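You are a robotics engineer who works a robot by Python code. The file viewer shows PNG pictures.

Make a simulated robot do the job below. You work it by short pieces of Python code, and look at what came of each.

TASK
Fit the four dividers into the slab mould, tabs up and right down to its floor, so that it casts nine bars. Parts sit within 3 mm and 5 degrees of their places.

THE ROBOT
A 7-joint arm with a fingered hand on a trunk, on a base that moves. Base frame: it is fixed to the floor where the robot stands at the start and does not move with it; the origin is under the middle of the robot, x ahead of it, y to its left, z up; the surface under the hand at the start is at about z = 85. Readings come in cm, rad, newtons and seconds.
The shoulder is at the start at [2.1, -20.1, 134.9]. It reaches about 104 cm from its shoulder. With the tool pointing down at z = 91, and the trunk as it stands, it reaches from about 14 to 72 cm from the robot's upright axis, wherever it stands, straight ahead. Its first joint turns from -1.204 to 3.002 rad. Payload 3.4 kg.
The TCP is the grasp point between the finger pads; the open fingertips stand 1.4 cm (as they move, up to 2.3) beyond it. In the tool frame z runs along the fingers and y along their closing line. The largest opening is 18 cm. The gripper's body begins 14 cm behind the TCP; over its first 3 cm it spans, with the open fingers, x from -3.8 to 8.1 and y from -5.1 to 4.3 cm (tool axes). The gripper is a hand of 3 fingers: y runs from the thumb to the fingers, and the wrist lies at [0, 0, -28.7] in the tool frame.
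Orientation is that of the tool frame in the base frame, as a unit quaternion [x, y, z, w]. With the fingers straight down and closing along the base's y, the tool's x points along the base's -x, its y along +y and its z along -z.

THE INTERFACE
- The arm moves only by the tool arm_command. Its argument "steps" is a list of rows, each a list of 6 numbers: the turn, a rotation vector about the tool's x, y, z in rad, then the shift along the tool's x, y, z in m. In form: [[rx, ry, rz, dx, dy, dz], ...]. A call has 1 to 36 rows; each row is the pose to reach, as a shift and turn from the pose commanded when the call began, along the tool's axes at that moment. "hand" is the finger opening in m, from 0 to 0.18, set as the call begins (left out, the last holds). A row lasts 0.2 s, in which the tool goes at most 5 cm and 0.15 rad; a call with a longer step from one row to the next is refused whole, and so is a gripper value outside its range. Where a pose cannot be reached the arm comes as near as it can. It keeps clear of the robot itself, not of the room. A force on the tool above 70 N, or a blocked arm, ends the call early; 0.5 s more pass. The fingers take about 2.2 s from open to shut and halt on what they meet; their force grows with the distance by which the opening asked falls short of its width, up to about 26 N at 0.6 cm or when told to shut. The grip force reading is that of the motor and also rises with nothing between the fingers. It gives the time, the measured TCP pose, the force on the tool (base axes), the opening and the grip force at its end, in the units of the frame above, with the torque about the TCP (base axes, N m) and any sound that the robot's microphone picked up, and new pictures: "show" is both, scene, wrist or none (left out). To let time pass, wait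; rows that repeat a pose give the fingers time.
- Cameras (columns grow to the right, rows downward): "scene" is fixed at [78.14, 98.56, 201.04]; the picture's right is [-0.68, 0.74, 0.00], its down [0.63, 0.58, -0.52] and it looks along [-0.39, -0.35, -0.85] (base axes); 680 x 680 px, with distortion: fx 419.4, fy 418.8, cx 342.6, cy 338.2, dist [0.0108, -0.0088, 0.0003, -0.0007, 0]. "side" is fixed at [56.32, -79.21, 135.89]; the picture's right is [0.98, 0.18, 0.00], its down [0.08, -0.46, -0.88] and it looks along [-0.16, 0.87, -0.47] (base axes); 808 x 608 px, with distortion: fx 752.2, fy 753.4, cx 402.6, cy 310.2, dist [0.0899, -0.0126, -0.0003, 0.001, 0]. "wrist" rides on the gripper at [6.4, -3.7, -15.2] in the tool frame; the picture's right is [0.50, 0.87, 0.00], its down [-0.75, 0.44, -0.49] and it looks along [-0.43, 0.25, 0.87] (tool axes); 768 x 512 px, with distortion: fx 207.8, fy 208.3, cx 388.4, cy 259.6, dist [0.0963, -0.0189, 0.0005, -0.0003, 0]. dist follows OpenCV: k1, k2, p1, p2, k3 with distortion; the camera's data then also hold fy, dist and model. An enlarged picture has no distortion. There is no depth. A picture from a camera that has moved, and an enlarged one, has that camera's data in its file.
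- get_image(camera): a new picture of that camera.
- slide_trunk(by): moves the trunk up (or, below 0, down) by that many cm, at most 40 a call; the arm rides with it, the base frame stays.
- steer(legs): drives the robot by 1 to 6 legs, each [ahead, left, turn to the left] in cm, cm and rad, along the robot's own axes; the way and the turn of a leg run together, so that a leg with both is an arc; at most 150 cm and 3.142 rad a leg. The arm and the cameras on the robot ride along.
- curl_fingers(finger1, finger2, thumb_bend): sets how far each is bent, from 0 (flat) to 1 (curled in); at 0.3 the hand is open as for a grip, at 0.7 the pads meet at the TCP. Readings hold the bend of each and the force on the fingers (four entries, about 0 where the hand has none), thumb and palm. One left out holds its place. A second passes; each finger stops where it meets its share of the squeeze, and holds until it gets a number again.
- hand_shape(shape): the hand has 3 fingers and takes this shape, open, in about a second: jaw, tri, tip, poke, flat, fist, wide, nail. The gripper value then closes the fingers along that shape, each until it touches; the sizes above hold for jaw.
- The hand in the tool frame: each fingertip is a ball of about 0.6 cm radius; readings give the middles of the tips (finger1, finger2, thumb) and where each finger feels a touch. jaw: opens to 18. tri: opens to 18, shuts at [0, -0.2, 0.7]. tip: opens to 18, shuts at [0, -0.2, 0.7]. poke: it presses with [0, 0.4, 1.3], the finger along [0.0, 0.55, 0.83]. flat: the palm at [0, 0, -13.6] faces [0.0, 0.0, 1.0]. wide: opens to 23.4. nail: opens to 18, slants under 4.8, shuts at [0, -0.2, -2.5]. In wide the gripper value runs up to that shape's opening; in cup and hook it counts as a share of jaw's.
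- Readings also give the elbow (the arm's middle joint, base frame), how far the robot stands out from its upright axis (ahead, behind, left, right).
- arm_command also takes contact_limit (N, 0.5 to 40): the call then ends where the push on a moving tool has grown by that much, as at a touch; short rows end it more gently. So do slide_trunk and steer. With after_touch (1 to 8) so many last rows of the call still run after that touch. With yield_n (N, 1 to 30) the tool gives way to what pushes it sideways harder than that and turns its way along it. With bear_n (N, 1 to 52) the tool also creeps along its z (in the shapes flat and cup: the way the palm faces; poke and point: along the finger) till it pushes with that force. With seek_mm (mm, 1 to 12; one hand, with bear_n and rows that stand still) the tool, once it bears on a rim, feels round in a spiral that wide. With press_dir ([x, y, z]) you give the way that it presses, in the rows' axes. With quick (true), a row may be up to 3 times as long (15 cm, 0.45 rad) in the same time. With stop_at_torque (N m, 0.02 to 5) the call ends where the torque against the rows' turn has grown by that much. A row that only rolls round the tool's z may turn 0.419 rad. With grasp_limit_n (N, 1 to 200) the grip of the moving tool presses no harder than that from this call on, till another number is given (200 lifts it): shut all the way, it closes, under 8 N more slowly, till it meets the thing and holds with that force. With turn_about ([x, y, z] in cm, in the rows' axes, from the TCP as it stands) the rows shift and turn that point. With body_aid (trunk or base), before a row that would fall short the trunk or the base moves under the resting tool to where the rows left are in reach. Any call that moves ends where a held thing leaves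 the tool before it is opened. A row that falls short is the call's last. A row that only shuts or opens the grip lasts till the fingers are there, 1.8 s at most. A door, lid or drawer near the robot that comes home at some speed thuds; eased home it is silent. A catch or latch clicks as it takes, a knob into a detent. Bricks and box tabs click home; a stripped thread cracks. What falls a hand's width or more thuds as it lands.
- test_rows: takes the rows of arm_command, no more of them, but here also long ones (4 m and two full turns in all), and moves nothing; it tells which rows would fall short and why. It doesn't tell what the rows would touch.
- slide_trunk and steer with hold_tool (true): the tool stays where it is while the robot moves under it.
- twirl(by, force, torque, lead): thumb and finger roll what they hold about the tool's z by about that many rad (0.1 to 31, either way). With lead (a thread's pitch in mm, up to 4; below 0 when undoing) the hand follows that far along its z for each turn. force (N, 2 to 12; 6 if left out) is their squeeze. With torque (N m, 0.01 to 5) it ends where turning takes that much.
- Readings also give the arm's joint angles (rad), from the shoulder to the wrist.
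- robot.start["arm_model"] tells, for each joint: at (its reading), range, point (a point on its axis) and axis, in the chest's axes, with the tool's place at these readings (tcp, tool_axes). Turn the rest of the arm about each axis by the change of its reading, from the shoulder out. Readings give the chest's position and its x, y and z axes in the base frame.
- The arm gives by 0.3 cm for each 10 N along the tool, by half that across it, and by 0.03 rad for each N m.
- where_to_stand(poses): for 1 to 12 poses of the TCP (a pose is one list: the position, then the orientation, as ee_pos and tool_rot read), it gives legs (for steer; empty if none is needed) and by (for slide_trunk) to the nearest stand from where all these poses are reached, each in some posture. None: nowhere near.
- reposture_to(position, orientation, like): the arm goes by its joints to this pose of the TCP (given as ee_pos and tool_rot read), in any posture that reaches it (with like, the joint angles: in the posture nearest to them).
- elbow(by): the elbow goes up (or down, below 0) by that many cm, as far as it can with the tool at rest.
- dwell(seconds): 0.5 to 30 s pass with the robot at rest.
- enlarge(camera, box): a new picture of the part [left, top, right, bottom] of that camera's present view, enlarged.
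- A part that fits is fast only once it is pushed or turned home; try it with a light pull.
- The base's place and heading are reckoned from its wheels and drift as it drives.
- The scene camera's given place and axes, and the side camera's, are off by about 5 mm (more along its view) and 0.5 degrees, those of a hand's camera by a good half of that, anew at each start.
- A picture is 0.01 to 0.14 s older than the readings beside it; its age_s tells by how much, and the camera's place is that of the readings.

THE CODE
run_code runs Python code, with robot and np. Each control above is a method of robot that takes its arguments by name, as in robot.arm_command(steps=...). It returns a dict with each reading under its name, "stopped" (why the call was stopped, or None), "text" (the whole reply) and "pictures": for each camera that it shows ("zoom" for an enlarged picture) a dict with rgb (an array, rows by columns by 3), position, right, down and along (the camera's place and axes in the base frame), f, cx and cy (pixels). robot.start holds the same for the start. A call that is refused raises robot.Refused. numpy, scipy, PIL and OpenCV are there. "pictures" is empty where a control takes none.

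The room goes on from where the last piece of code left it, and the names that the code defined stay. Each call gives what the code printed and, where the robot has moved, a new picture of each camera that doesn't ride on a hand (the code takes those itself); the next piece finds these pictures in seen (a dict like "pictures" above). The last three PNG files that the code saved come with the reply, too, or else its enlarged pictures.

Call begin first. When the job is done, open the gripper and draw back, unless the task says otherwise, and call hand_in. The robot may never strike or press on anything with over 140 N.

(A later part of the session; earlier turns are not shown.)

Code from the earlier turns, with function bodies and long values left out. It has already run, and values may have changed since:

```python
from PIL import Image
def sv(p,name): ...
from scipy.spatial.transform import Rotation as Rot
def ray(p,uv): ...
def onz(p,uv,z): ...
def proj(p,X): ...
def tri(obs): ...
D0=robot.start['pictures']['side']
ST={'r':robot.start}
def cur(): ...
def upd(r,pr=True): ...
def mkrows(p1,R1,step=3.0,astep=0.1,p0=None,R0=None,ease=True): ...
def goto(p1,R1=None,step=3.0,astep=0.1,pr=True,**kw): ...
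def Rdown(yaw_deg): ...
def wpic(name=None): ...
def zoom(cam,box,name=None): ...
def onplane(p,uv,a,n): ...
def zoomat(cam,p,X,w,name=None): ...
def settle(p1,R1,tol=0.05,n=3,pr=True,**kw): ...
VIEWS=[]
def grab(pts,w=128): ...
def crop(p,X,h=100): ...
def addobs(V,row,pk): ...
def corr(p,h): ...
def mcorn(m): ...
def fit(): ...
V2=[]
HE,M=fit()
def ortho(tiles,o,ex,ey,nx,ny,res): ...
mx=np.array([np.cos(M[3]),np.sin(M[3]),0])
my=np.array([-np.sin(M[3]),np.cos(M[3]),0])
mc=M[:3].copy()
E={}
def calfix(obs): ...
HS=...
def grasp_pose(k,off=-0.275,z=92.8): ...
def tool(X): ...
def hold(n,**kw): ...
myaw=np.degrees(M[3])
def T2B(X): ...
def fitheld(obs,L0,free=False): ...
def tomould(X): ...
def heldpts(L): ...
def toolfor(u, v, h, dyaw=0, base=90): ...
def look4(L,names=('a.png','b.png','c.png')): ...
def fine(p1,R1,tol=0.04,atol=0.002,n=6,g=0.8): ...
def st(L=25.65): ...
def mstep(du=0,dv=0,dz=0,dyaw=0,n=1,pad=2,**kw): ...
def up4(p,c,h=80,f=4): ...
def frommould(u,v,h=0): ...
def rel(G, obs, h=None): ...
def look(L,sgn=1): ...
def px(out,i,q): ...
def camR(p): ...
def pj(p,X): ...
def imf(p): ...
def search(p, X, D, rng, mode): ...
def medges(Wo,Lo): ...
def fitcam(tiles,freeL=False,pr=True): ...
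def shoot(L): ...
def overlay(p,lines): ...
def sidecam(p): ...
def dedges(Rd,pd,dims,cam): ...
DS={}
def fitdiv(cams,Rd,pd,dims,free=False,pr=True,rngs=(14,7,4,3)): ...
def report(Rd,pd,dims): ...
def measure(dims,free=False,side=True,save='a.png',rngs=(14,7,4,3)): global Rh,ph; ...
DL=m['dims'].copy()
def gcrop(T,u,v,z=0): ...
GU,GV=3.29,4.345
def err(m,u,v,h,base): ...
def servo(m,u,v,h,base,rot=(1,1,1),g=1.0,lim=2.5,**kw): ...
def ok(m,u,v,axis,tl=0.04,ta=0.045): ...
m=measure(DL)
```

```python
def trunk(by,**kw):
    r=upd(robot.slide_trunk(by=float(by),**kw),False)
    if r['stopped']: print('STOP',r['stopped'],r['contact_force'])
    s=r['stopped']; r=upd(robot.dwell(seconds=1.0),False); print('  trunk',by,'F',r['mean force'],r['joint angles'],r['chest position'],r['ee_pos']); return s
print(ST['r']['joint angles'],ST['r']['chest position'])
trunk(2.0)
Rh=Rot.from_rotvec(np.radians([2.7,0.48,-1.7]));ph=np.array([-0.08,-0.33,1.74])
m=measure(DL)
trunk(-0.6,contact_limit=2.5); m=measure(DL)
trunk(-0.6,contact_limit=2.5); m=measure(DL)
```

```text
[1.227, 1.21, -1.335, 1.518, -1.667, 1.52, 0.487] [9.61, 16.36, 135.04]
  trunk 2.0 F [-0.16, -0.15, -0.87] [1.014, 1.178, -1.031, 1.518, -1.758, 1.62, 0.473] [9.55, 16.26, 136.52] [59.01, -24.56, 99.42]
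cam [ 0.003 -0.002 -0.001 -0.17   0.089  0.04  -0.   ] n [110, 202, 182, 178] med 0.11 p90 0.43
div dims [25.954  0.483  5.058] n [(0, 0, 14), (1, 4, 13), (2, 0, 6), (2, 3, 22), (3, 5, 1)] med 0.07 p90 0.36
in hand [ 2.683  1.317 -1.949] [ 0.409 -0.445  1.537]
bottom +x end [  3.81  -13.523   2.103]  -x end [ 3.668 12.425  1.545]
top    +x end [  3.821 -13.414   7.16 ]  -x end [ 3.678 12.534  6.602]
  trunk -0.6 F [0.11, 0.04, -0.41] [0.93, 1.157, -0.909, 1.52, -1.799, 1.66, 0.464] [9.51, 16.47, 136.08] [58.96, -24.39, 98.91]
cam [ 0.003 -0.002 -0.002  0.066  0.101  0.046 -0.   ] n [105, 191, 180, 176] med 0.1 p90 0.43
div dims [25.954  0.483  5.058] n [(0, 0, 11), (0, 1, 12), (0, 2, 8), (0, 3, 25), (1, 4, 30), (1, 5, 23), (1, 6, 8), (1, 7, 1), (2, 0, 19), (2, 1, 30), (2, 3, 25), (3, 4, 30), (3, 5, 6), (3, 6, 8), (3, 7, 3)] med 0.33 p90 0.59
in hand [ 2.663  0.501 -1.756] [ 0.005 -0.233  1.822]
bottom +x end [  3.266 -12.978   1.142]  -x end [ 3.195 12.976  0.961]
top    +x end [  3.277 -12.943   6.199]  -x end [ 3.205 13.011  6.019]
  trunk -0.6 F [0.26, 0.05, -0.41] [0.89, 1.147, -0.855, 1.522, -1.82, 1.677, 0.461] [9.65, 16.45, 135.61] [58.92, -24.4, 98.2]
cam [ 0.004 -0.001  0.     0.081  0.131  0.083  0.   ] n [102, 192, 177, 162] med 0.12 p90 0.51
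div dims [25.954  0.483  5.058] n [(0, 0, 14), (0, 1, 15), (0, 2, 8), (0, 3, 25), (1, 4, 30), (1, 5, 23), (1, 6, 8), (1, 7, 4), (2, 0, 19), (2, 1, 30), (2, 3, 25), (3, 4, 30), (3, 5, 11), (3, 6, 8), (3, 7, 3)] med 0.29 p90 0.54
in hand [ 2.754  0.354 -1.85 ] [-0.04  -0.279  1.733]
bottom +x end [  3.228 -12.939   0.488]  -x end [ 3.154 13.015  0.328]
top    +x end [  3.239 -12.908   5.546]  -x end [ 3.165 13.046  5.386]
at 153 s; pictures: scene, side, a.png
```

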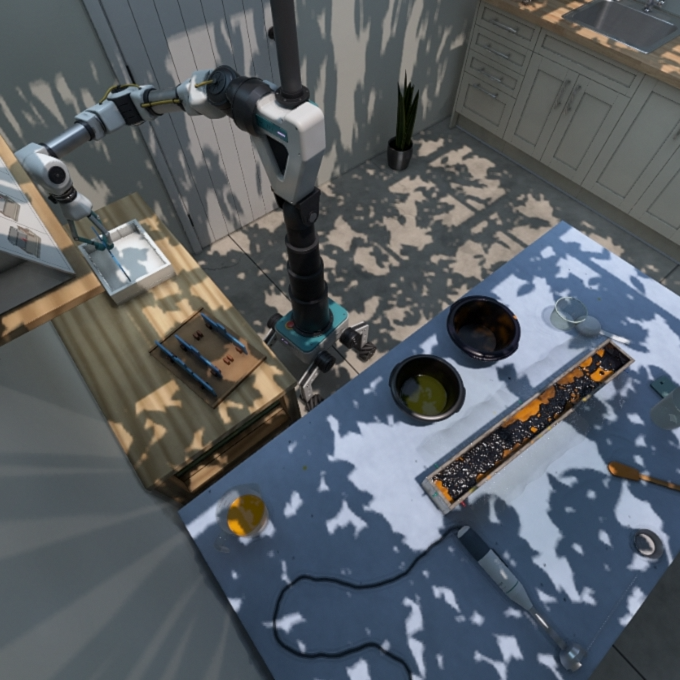

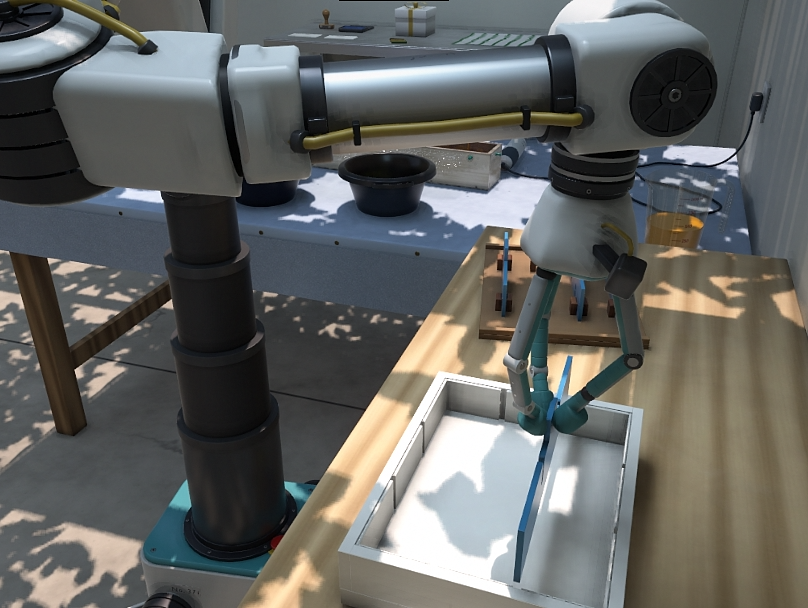

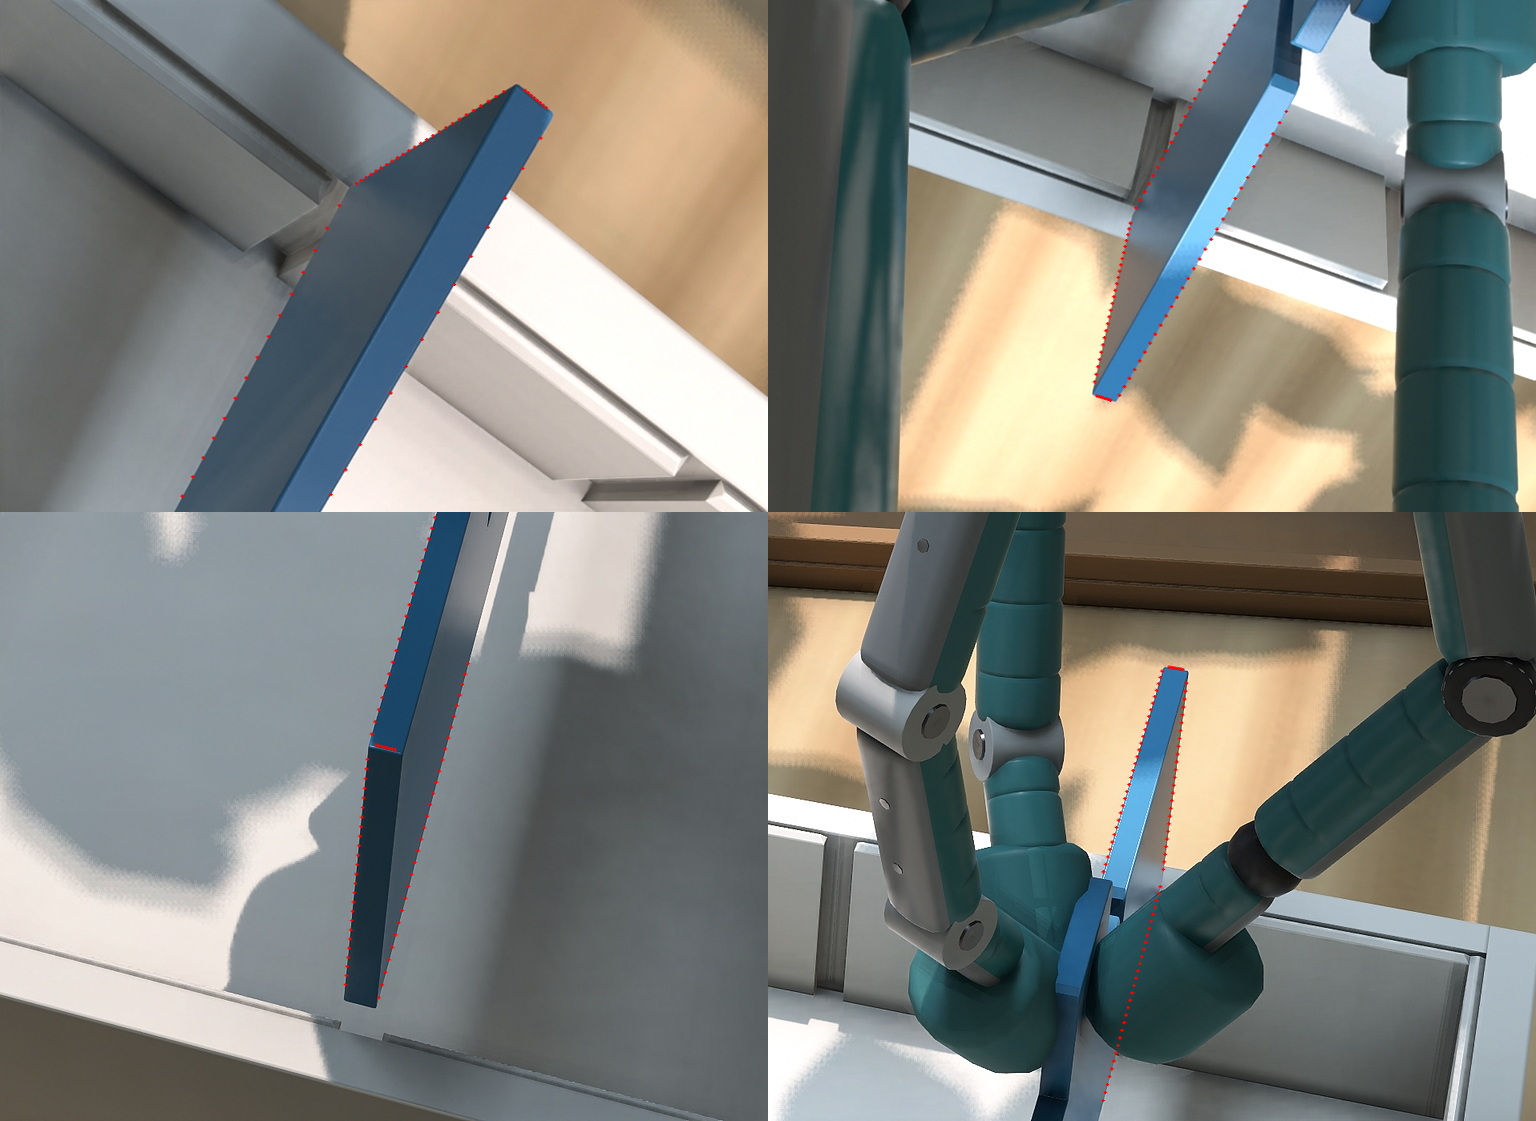

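```python
Rs=[];ps=[]
for V in VIEWS+V2:
    c=corr(V['W'],HE); Rs.append(V['R'].inv()*Rot.from_matrix(camR(c).T)); ps.append(V['R'].inv().apply(c['position']-V['p']))
Rct=Rot.concatenate(Rs).mean(); pct=np.mean(ps,0); print(pct,np.std(ps,0))
def camtool(c):
    Rt=Rot.from_matrix(camR(c).T)*Rct.inv(); return Rt,c['position']-Rt.apply(pct)
def score(cams,Rd,pd,dims):
    n=0
    for p in cams:
        c=Rd.inv().apply(p['position']-pd); DS['f'],DS['e']=np.sign(c[1]),(np.sign(c[0]) if abs(c[0])>dims[0]/2 else 0)
        for ei,(X,D) in enumerate(dedges(Rd,pd,dims,p['position'])):
            o=search(p,X,D,2,'div'); n+=len(o)*(2 if ei in (2,6) else 1)
    return n
def measure(dims,free=False,side=True,save='a.png',rngs=(12,6,4,3),starts=(0,),pr=False):
    global Rh,ph
    T=shoot(dims[0]); x=fitcam(T,pr=pr); T=[corr(p,x[:6]) for p in T]
    Rt,pt=camtool(T[0]); cams=T[:2]
    Rd,pd=Rt*Rh,Rt.apply(ph)+pt
    if side:
        for s in (1,-1): cams=cams+[sidecam(zoomat('side',corr(D0,HS),Rd.apply([s*dims[0]/2*0.9,0,2.5])+pd,160))]
    best=None; piv=np.array([0,0,-1.0])
    for a in starts:
        Ra=Rd*Rot.from_euler('y',a,degrees=True); pa=pd+Rd.apply(piv)-Ra.apply(piv)
        try: o=fitdiv(cams,Ra,pa,dims,free,pr=pr,rngs=rngs)
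        except Exception as e: continue
        sc=score(cams,*o[:3])
        if best is None or sc>best[0]: best=(sc,o)
    Rd,pd,d2,ims=best[1]
    Rh,ph=Rt.inv()*Rd,Rt.inv().apply(pd-pt)
    P=tomould(Rd.apply([[d2[0]/2,0,d2[2]],[-d2[0]/2,0,d2[2]],[d2[0]/2,0,0],[-d2[0]/2,0,0]])+pd)
    print('score',best[0],'hand',np.degrees(Rh.as_rotvec()).round(2),ph.round(2),'| bottom',P[0].round(2),P[1].round(2),'top',P[2].round(2),P[3].round(2), d2 if free else '')
    if save:
        im=np.hstack(ims[:2])
        if side: im=np.vstack([im,np.hstack([i[:,20:788] for i in ims[2:]])])
        Image.fromarray(im).save(save)
    return dict(Rd=Rd,pd=pd,dims=d2,Rt=Rt,pt=pt,P=P,cams=cams,T=T,score=best[0])
Rt,pt=camtool(m['cams'][0]); Rh,ph=Rt.inv()*m['Rd'],Rt.inv().apply(m['pd']-pt)
m=measure(DL)
Rfree,pfree=Rh,ph
servo(m,GU+0.03,-0.02,0.15,90,rot=(0,0,1),g=0.8); m=measure(DL,starts=(0,-1,1))
```

```text
[  6.614  -4.103 -15.302] [0.077 0.083 0.065]
score 274 hand [ 2.72  0.4  -1.94] [-0.01 -0.27  1.77] | bottom [  3.23 -12.94   0.48] [ 3.15 13.01  0.33] top [  3.24 -12.91   5.54] [ 3.17 13.04  5.39] 
  move rot [ 0.    -0.    -0.129] du,dv,dz [ 0.103 -0.044 -0.255]
  F [-0.32, 0.1, -0.66]
score 271 hand [ 2.73  0.42 -1.94] [-0.01 -0.27  1.77] | bottom [  3.44 -13.04   0.25] [ 3.37 12.92  0.11] top [  3.45 -13.01   5.31] [ 3.37 12.95  5.16]
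at 155 s; pictures: scene, side, a.png
```

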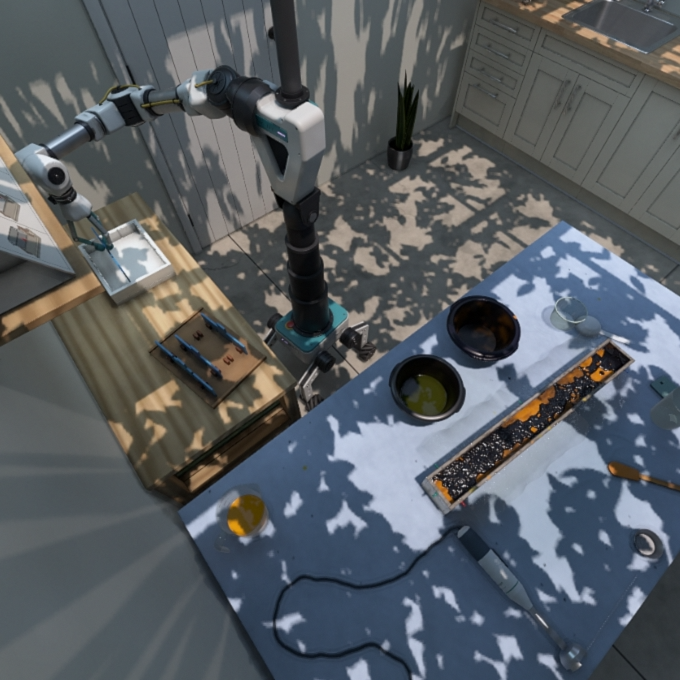

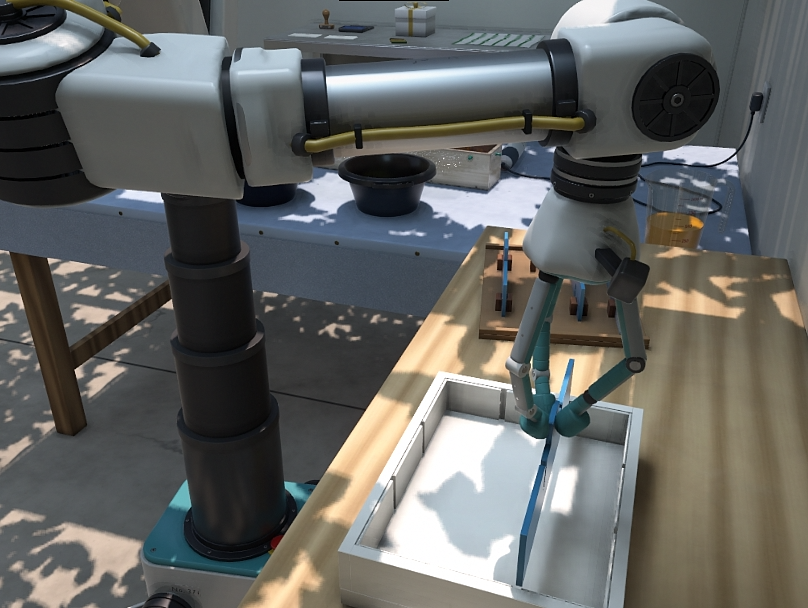

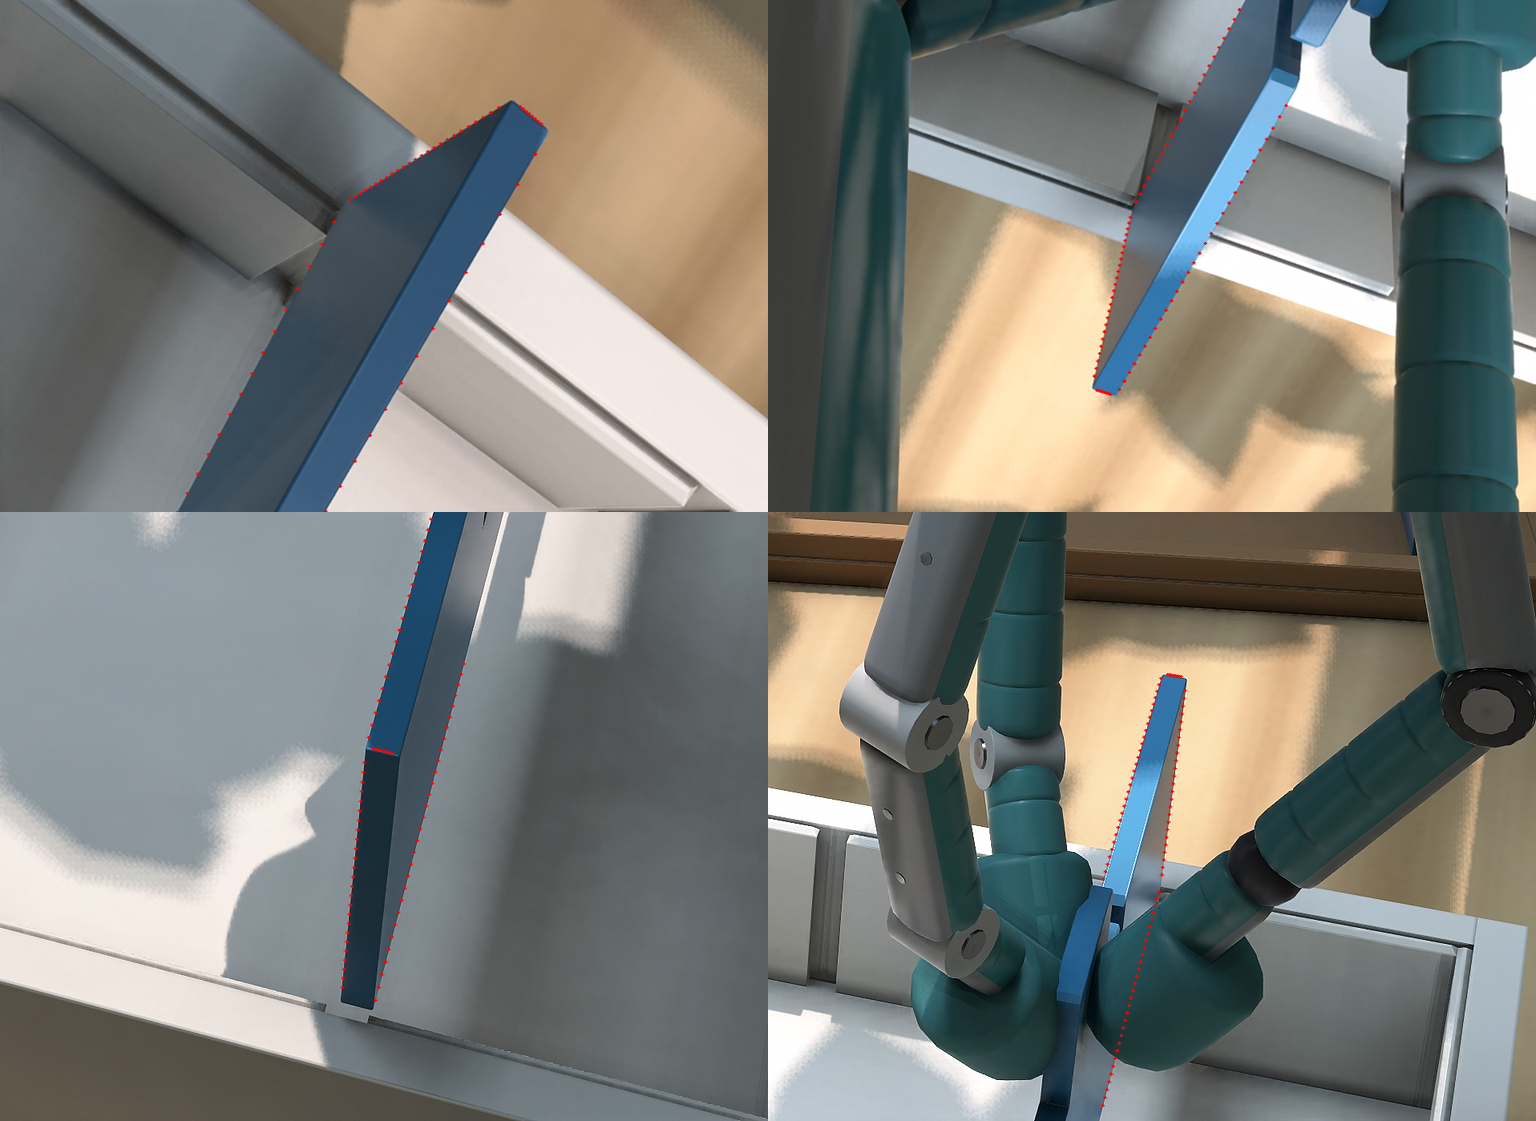

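```python
def creep(m,u,v,base,dims,hs,g=0.5,done=-0.18,**kw):
    for h in hs:
        r=servo(m,u,v,h,base,rot=(0,0,1),g=g); m=measure(dims,starts=(0,-1,1),**kw)
        if max(m['P'][0,2],m['P'][1,2])<done: print('both in'); break
        if m['score']<150 or np.linalg.norm(r['mean force'])>4: print('check'); break
    return m
m=creep(m,GU,0,90,DL,[0.06,-0.05,-0.15,-0.22,-0.25,-0.25])
```

```text
move rot [ 0.    -0.    -0.079] du,dv,dz [-0.056  0.03  -0.117]
  F [0.08, -0.13, -0.6]
score 275 hand [ 2.71  0.44 -1.95] [-0.01 -0.27  1.77] | bottom [  3.32 -12.94   0.13] [ 3.24 13.01 -0.02] top [  3.33 -12.91   5.19] [ 3.25 13.04  5.04] 
  move rot [ 0.    -0.    -0.085] du,dv,dz [ 0.004 -0.018 -0.106]
  F [0.15, 0.17, -0.63]
score 279 hand [ 2.72  0.43 -1.95] [-0.01 -0.27  1.77] | bottom [  3.38 -12.98   0.05] [ 3.3  12.98 -0.09] top [  3.39 -12.95   5.11] [ 3.31 13.01  4.97] 
  move rot [ 0.    -0.    -0.083] du,dv,dz [-0.025  0.    -0.131]
  F [0.03, 0.08, -0.66]
score 280 hand [ 2.71  0.45 -1.97] [-0.01 -0.27  1.77] | bottom [  3.16 -13.03  -0.13] [ 3.3  12.92 -0.26] top [  3.18 -13.     4.92] [ 3.32 12.95  4.79] 
  move rot [ 0.    -0.     0.157] du,dv,dz [ 0.029  0.026 -0.021]
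  F [-0.04, 0.03, -0.68]
score 279 hand [ 2.71  0.45 -1.97] [-0.01 -0.27  1.77] | bottom [  3.14 -13.01  -0.1 ] [ 3.28 12.94 -0.24] top [  3.15 -12.99   4.95] [ 3.3  12.97  4.82] 
  move rot [ 0.    -0.     0.159] du,dv,dz [ 0.041  0.017 -0.08 ]
  F [0.13, 0.07, -0.73]
score 296 hand [ 2.71  0.49 -1.93] [-0.01 -0.27  1.77] | bottom [  3.36 -13.03  -0.24] [ 3.3  12.92 -0.36] top [  3.38 -13.01   4.82] [ 3.32 12.95  4.69] 
both in
at 165 s; pictures: scene, side, a.png
```

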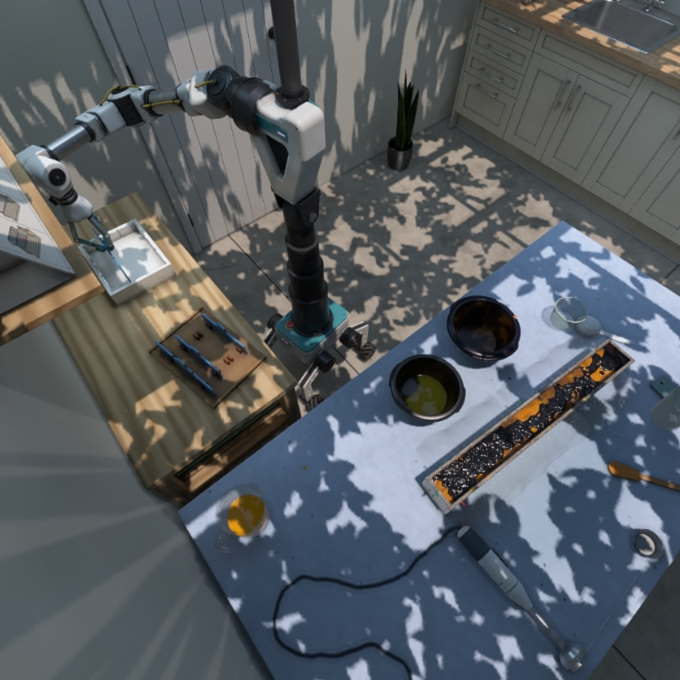

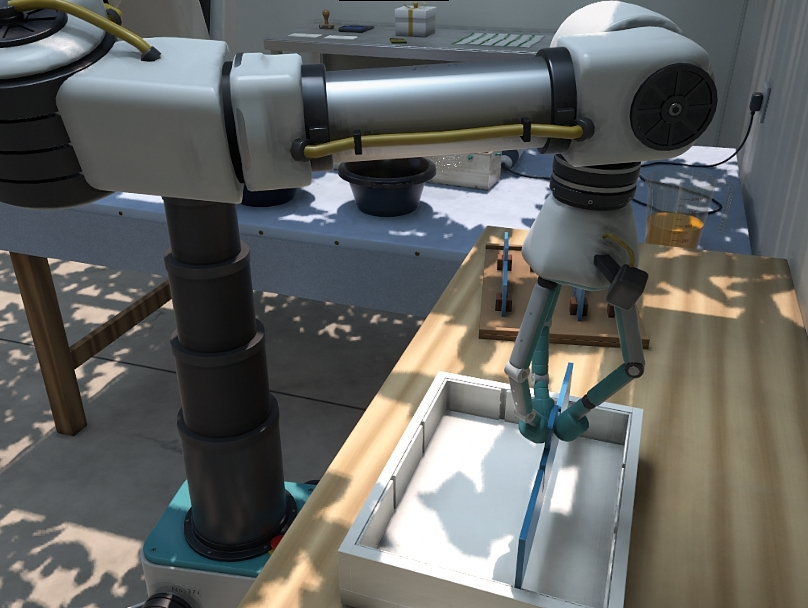

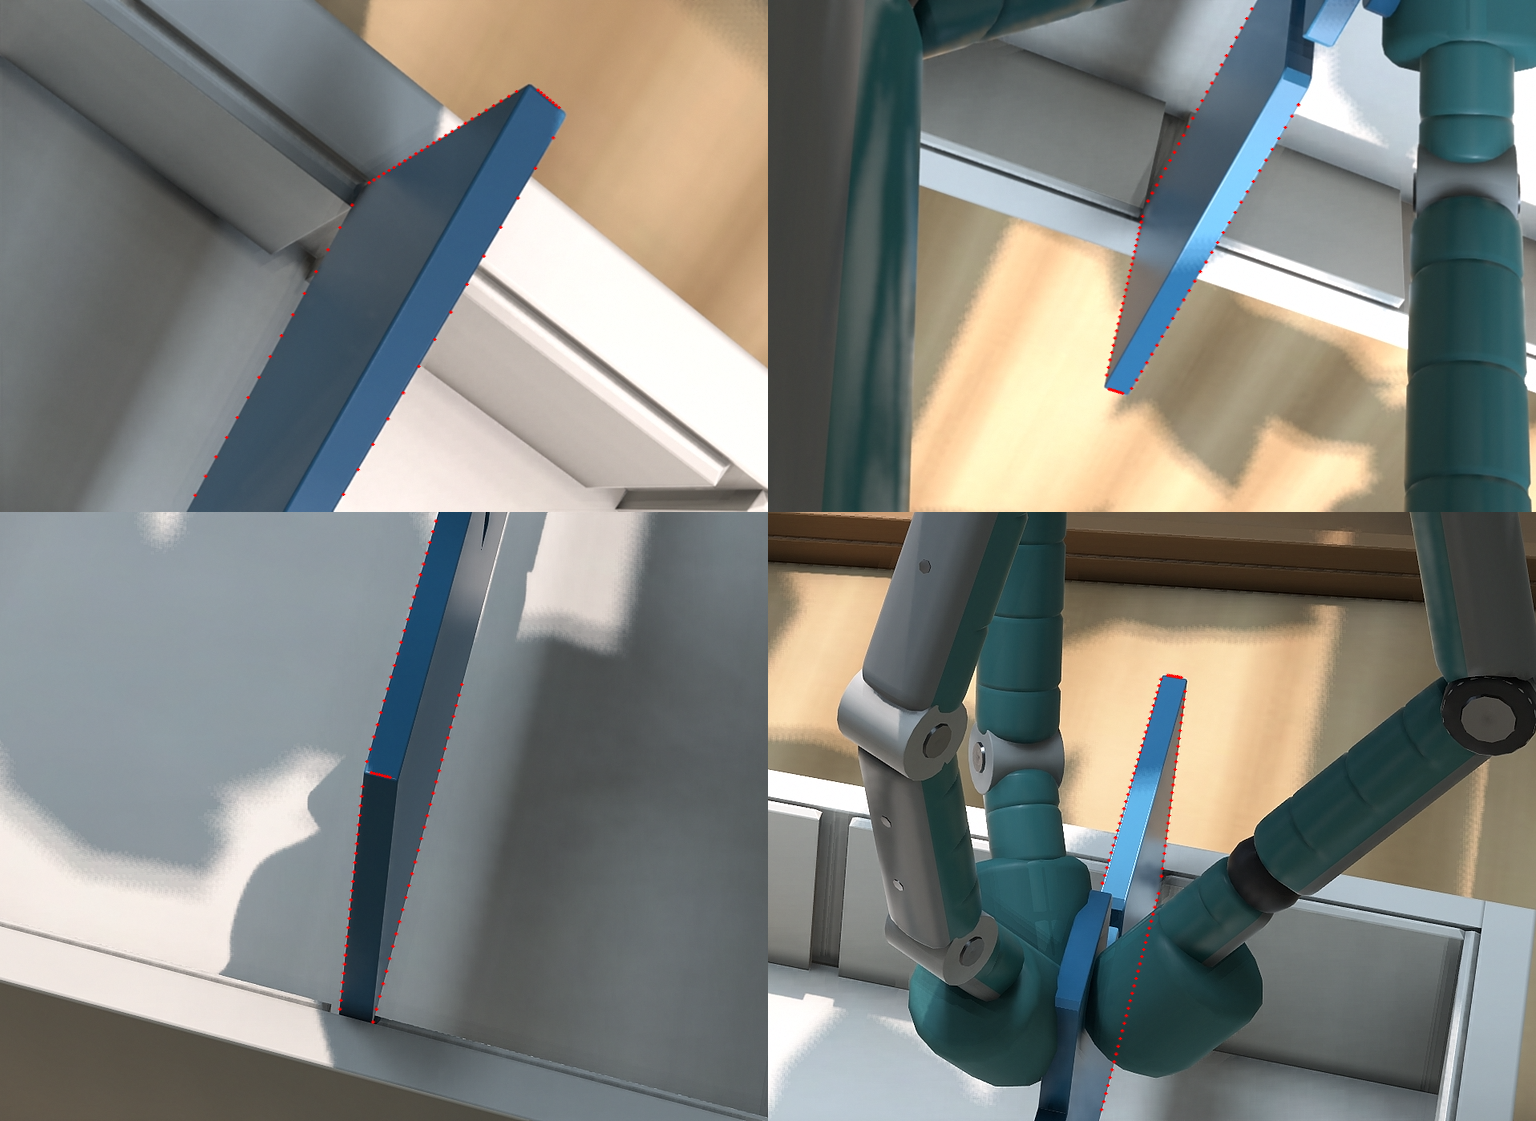

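```python
for h in (-0.45,-0.7,-1.2,-2.0,-3.0,-3.6):
    r=servo(m,GU,0,h,90,rot=(0,0,0),g=0.4,lim=3); m=measure(DL,starts=(0,-1,1))
    if abs(m['P'][0,2]-m['P'][1,2])>0.6 or m['score']<120 or np.linalg.norm(r['mean force'])>4: print('check');break
```

```text
move rot [ 0. -0. -0.] du,dv,dz [-0.016  0.022 -0.15 ]
  F [-0.28, -0.03, -0.49]
score 286 hand [ 2.61  0.74 -1.81] [-0.   -0.27  1.77] | bottom [  3.35 -12.94  -0.29] [ 3.33 13.01 -0.54] top [  3.38 -12.89   4.77] [ 3.36 13.06  4.52] 
  move rot [ 0. -0. -0.] du,dv,dz [-0.021 -0.013 -0.285]
  F [-0.09, -0.08, -0.99]
score 279 hand [ 2.6   0.78 -1.75] [-0.01 -0.27  1.77] | bottom [  3.35 -12.95  -0.61] [ 3.36 13.01 -0.88] top [  3.38 -12.9    4.44] [ 3.39 13.06  4.18] 
  move rot [ 0. -0.  0.] du,dv,dz [-0.025 -0.012 -0.456]
  F [-0.39, -0.13, -0.5]
score 289 hand [ 2.61  0.56 -1.76] [-0.01 -0.26  1.77] | bottom [  3.34 -12.95  -1.09] [ 3.36 13.   -1.24] top [  3.38 -12.92   3.97] [ 3.39 13.03  3.82] 
  move rot [ 0. -0.  0.] du,dv,dz [-0.024 -0.011 -0.837]
  F [0.42, -0.52, -0.42]
score 271 hand [ 2.79  0.86 -1.85] [ 0.   -0.27  1.76] | bottom [  3.31 -12.96  -1.89] [ 3.28 12.99 -2.2 ] top [  3.32 -12.9    3.16] [ 3.29 13.05  2.86] 
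  move rot [ 0. -0. -0.] du,dv,dz [-0.001 -0.007 -0.953]
  F [-0.12, -0.71, -0.5]
score 257 hand [ 2.74  0.61 -2.03] [-0.   -0.27  1.77] | bottom [  3.34 -12.96  -2.86] [ 3.23 12.99 -3.04] top [  3.36 -12.92   2.19] [ 3.24 13.03  2.02] 
  move rot [ 0. -0. -0.] du,dv,dz [ 0.003 -0.007 -0.649]
  F [-0.03, -1.24, -0.52]
score 254 hand [ 3.03  0.16 -1.78] [-0.01 -0.28  1.77] | bottom [  3.22 -12.94  -3.73] [ 3.23 13.02 -3.71] top [  3.21 -12.94   1.33] [ 3.22 13.01  1.35]
at 178 s; pictures: scene, side, a.png
```

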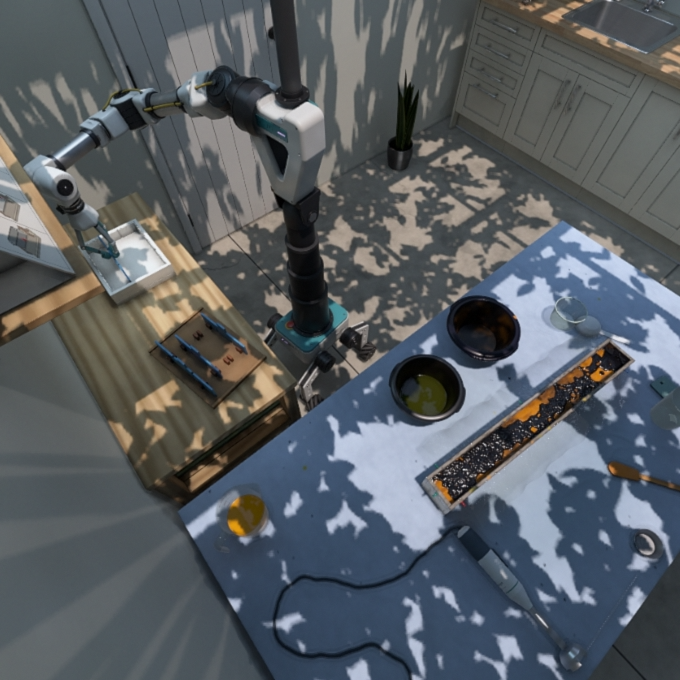

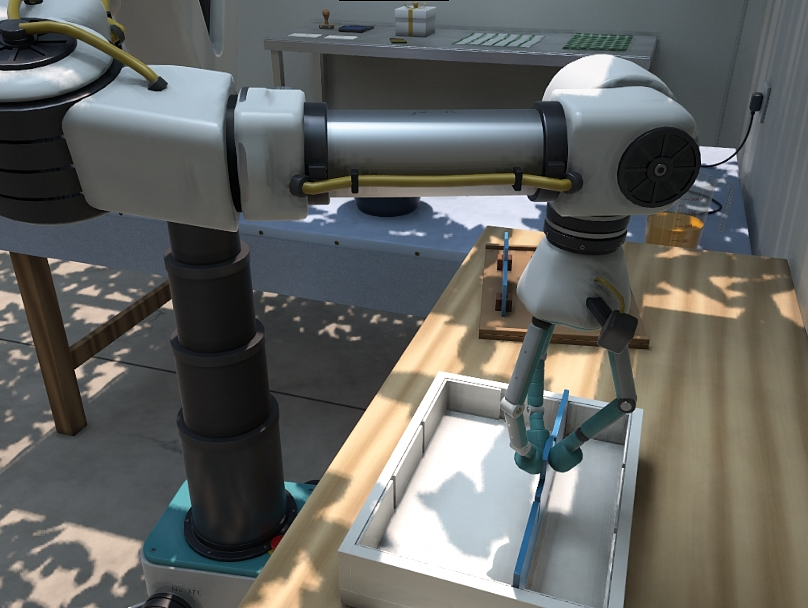

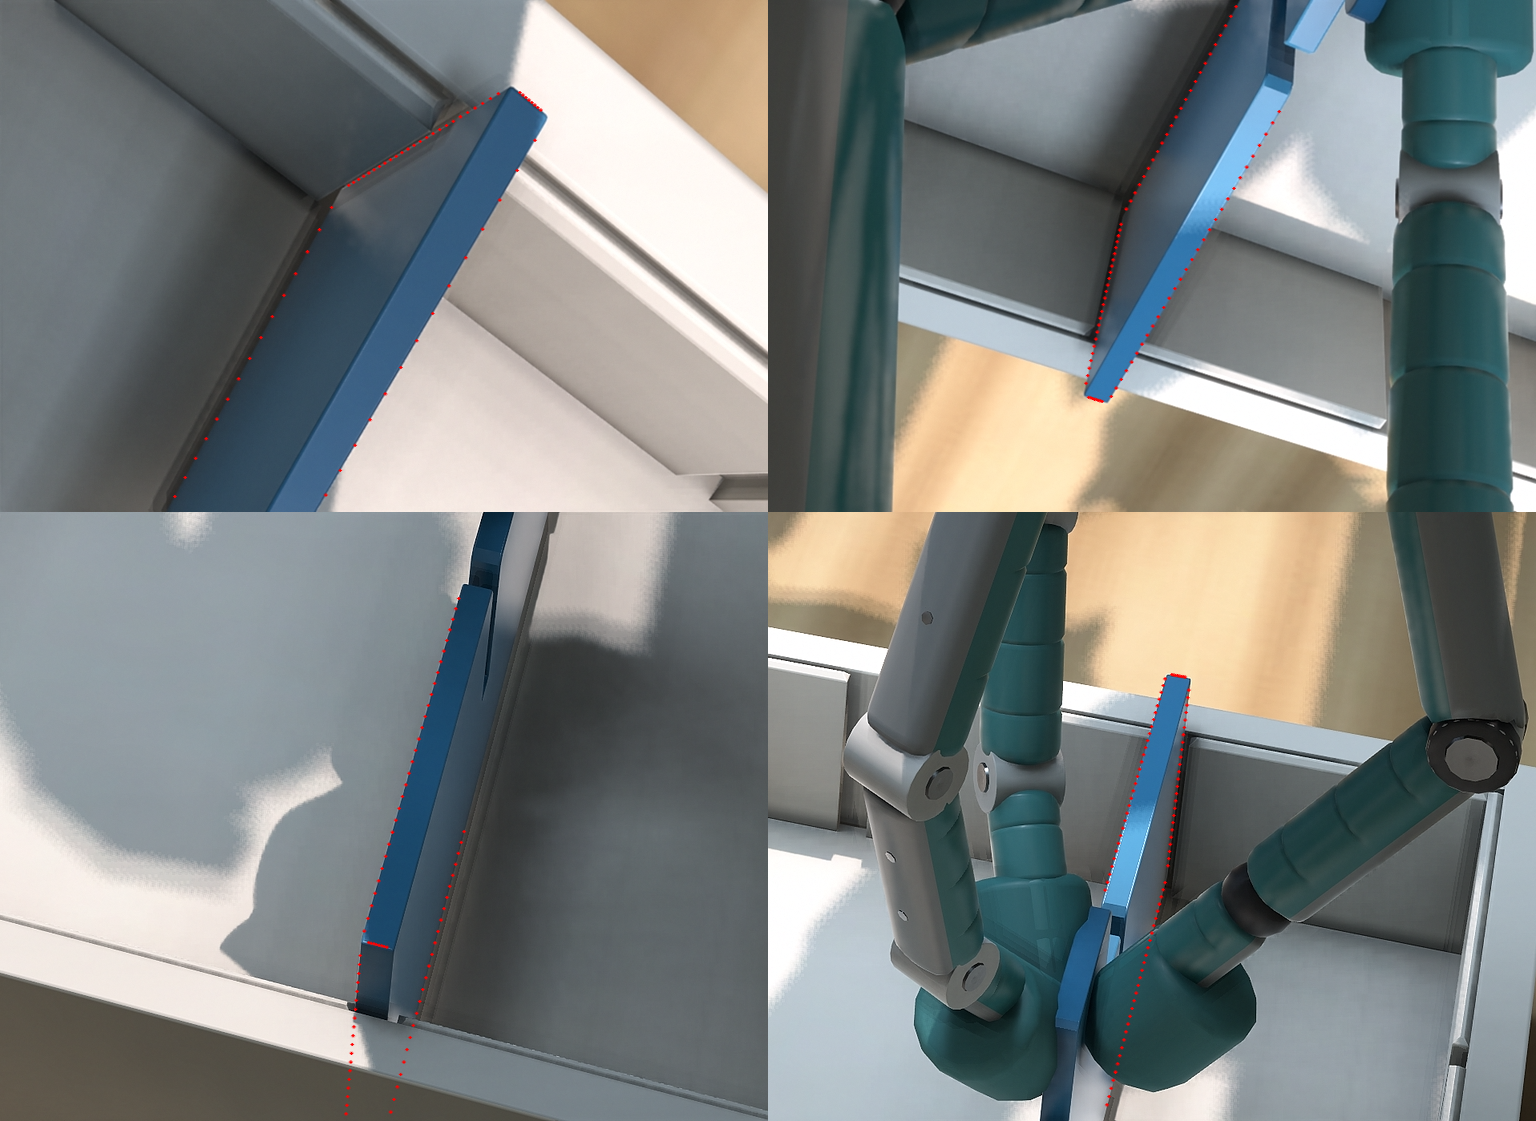

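```python
r=mstep(du=0.03,dv=-0.05,dz=-1.5,n=15,contact_limit=4);upd(r)
r=upd(robot.dwell(seconds=1));print(r['mean force'])
m=measure(DL,starts=(0,))
```

```text
t 180.1 pos [58.99, -24.45, 93.73] rot [-0.637, 0.77, 0.022, -0.016] F [0.0, -1.0, 0.7] T [-0.02, 0.04, -0.04] gap 0.5 gf 25.6 stop stopped in row 8: the force on the tool changed by as much as was asked; the commanded pose now lies on the row's line, as far along as the tool got
t 181.1 pos [59.0, -24.45, 93.73] rot [-0.637, 0.77, 0.022, -0.016] F [-0.6, -1.7, 0.3] T [0.02, 0.0, -0.01] gap 0.5 gf 25.8 stop None
[-0.13, -0.9, -0.1]
score 250 hand [ 2.66  0.15 -1.95] [-0.01 -0.26  1.76] | bottom [  3.28 -12.94  -4.04] [ 3.21 13.02 -4.01] top [  3.31 -12.94   1.02] [ 3.24 13.01  1.05]
at 181 s; pictures: scene, side, a.png
```

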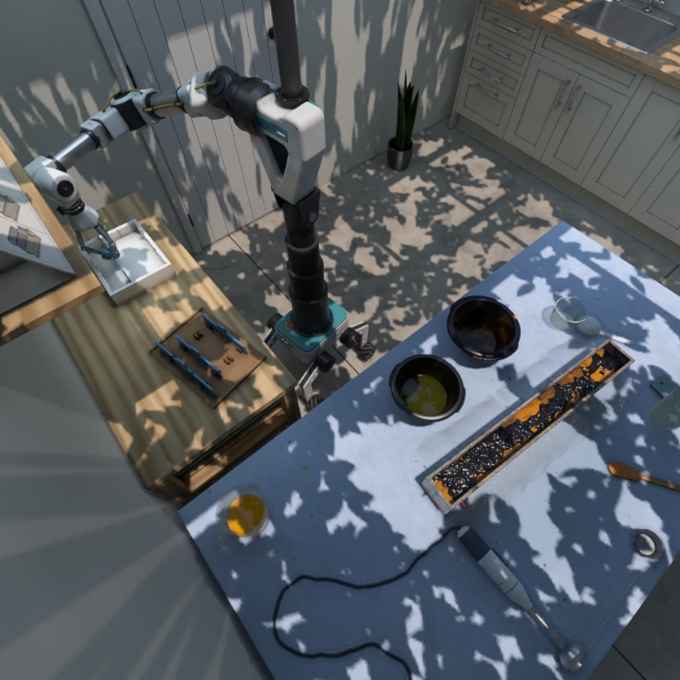

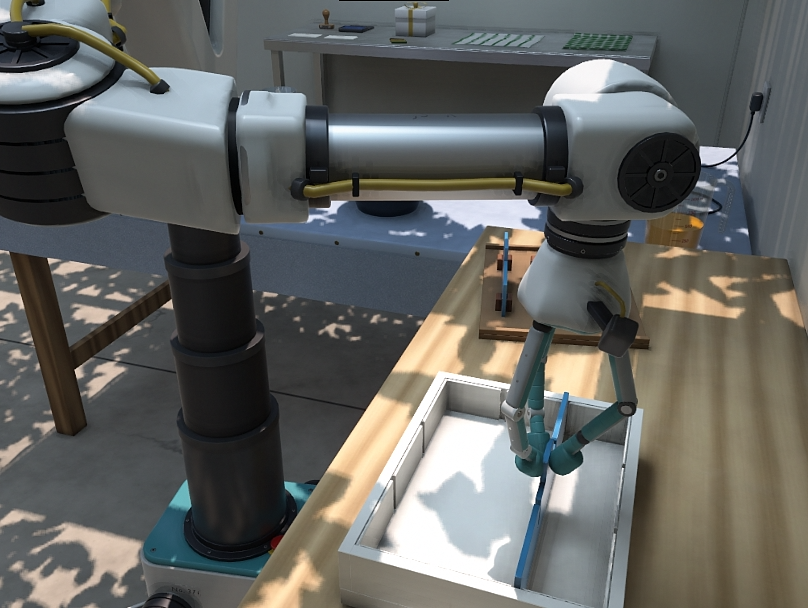

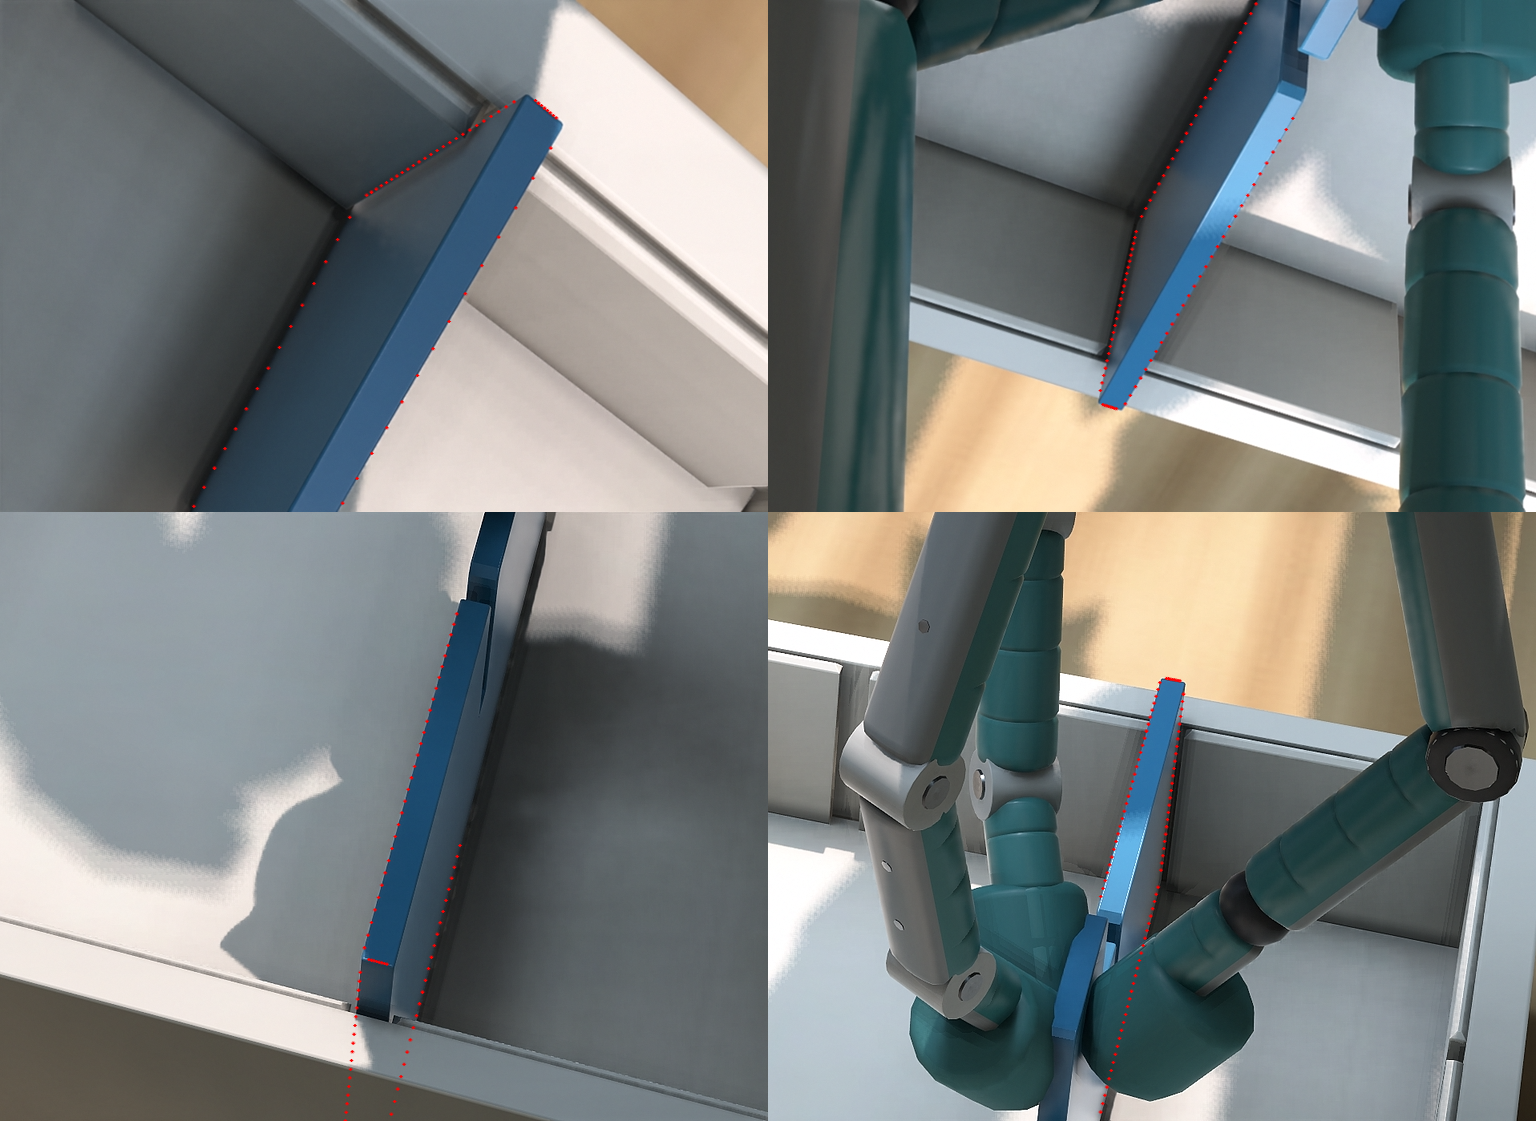

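```python
r=hold(6,hand=0.028)
r=mstep(dz=4.0,n=8,contact_limit=4);upd(r)
p,R=cur(); goto([p[0],p[1],101.5],R,step=1.5)
Zs=zoomat('side',corr(D0,HS),mc,400,'b.png')
p,R=grasp_pose('d4',-0.35,100.0)
goto([p[0]-4,p[1]-8,101.5],R,step=2.5,astep=0.06,pr=False,hand=0.032)
goto(p,R,step=2)
p,R=grasp_pose('d4',-0.35,96.0)
r=goto(p,R,step=1); r=upd(robot.dwell(seconds=1)); print(r['text'])
def measure_rack(k,dims):
    a,b=E[k];c=(a+b)/2;yaw=np.degrees(np.arctan2(*(b-a)[[1,0]]));Rd=Rdown(yaw)
    W=corr(wpic(),HE); cams=[corr(zoomat('wrist',W,Rd.apply([s*dims[0]/2*0.85,0,2.0])+c,140),HE) for s in (1,-1)]
    return cams,Rd,c
cams,Rd,c=measure_rack('d4',DL)
Rd2,pd2,_,ims=fitdiv(cams,Rd,c,DL*0.99,rngs=(20,10,5,3))
Rt,pt=camtool(cams[0]); print('in tool',np.degrees((Rt.inv()*Rd2).as_rotvec()),Rt.inv().apply(pd2-pt))
Image.fromarray(np.hstack(ims)).save('a.png')
```

```text
t 183.2 pos [58.97, -24.42, 93.68] rot [-0.637, 0.77, 0.022, -0.016] F [-0.5, -0.8, 0.5] T [0.01, 0.03, 0.03] gap 2.86 gf 0.0 stop None
t 185.4 pos [58.93, -24.28, 97.79] rot [-0.638, 0.77, 0.021, -0.016] F [0.1, 0.3, 0.7] T [0.01, 0.0, 0.01] gap 2.86 gf 0.1 stop None
t 186.5 pos [58.82, -24.45, 101.48] rot [-0.637, 0.77, 0.021, -0.016] F [0.2, -0.3, 0.0] T [0.0, 0.0, 0.03] gap 2.86 gf 0.2 stop None
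t 192.2 pos [67.82, 25.83, 99.84] rot [0.725, -0.689, -0.001, 0.0] F [-0.7, -0.2, 0.6] T [0.0, 0.0, -0.01] gap 3.24 gf 0.1 stop None
t 193.5 pos [67.89, 25.4, 95.94] rot [0.725, -0.689, -0.002, -0.001] F [0.8, 0.3, 0.1] T [0.02, 0.0, 0.0] gap 3.24 gf 0.1 stop None
t 194.5 pos [67.89, 25.41, 95.95] rot [0.725, -0.689, -0.001, -0.001] F [-0.7, 0.1, 0.2] T [-0.02, -0.01, 0.03] gap 3.24 gf 0.1 stop None
time: 194.5
ee_pos: [67.89, 25.41, 95.95]
tool_rot: [0.725, -0.689, -0.001, -0.001]
contact_force: [-0.7, 0.1, 0.2]
mean force: [-0.1, 0.16, -0.29]
wrist_torque: [-0.02, -0.01, 0.03]
finger_gap: 3.24
gripper_force: 0.1
shape: jaw
bend: [0.63, 0.63, 0.63]
finger forces: [0.1, 0.1, 0.0, 0.0, 0.1, 0.0]
fingertips: [[1.93, 1.08, 0.68], [-1.95, 1.18, 0.69], [-0.02, -2.31, 0.74]]
joint angles: [1.218, 0.117, -1.22, 1.087, -2.028, 1.658, 0.834]
elbow: [47.73, -4.14, 122.95]
trunk travel left (down, up): [-46.2, 8.0]
robot x, y, heading: [8.91, 16.95, 0.0]
stands out: [68.8, 27.6, 25.2, 30.2]
chest position: [9.8, 16.97, 135.57]
chest axes: [[1.0, 0.0022, -0.007], [-0.0022, 1.0, 0.002], [0.007, -0.0019, 1.0]]
div dims [25.695  0.478  5.007] n [(0, 0, 21), (0, 1, 22), (0, 2, 8), (0, 3, 7), (1, 4, 30), (1, 5, 24), (1, 6, 8), (1, 7, 8)] med 0.16 p90 0.63
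in tool [-0.044 -0.296  0.155] [-0.172 -0.466  5.043]
at 195 s; pictures: scene, side, b.png, a.png
```

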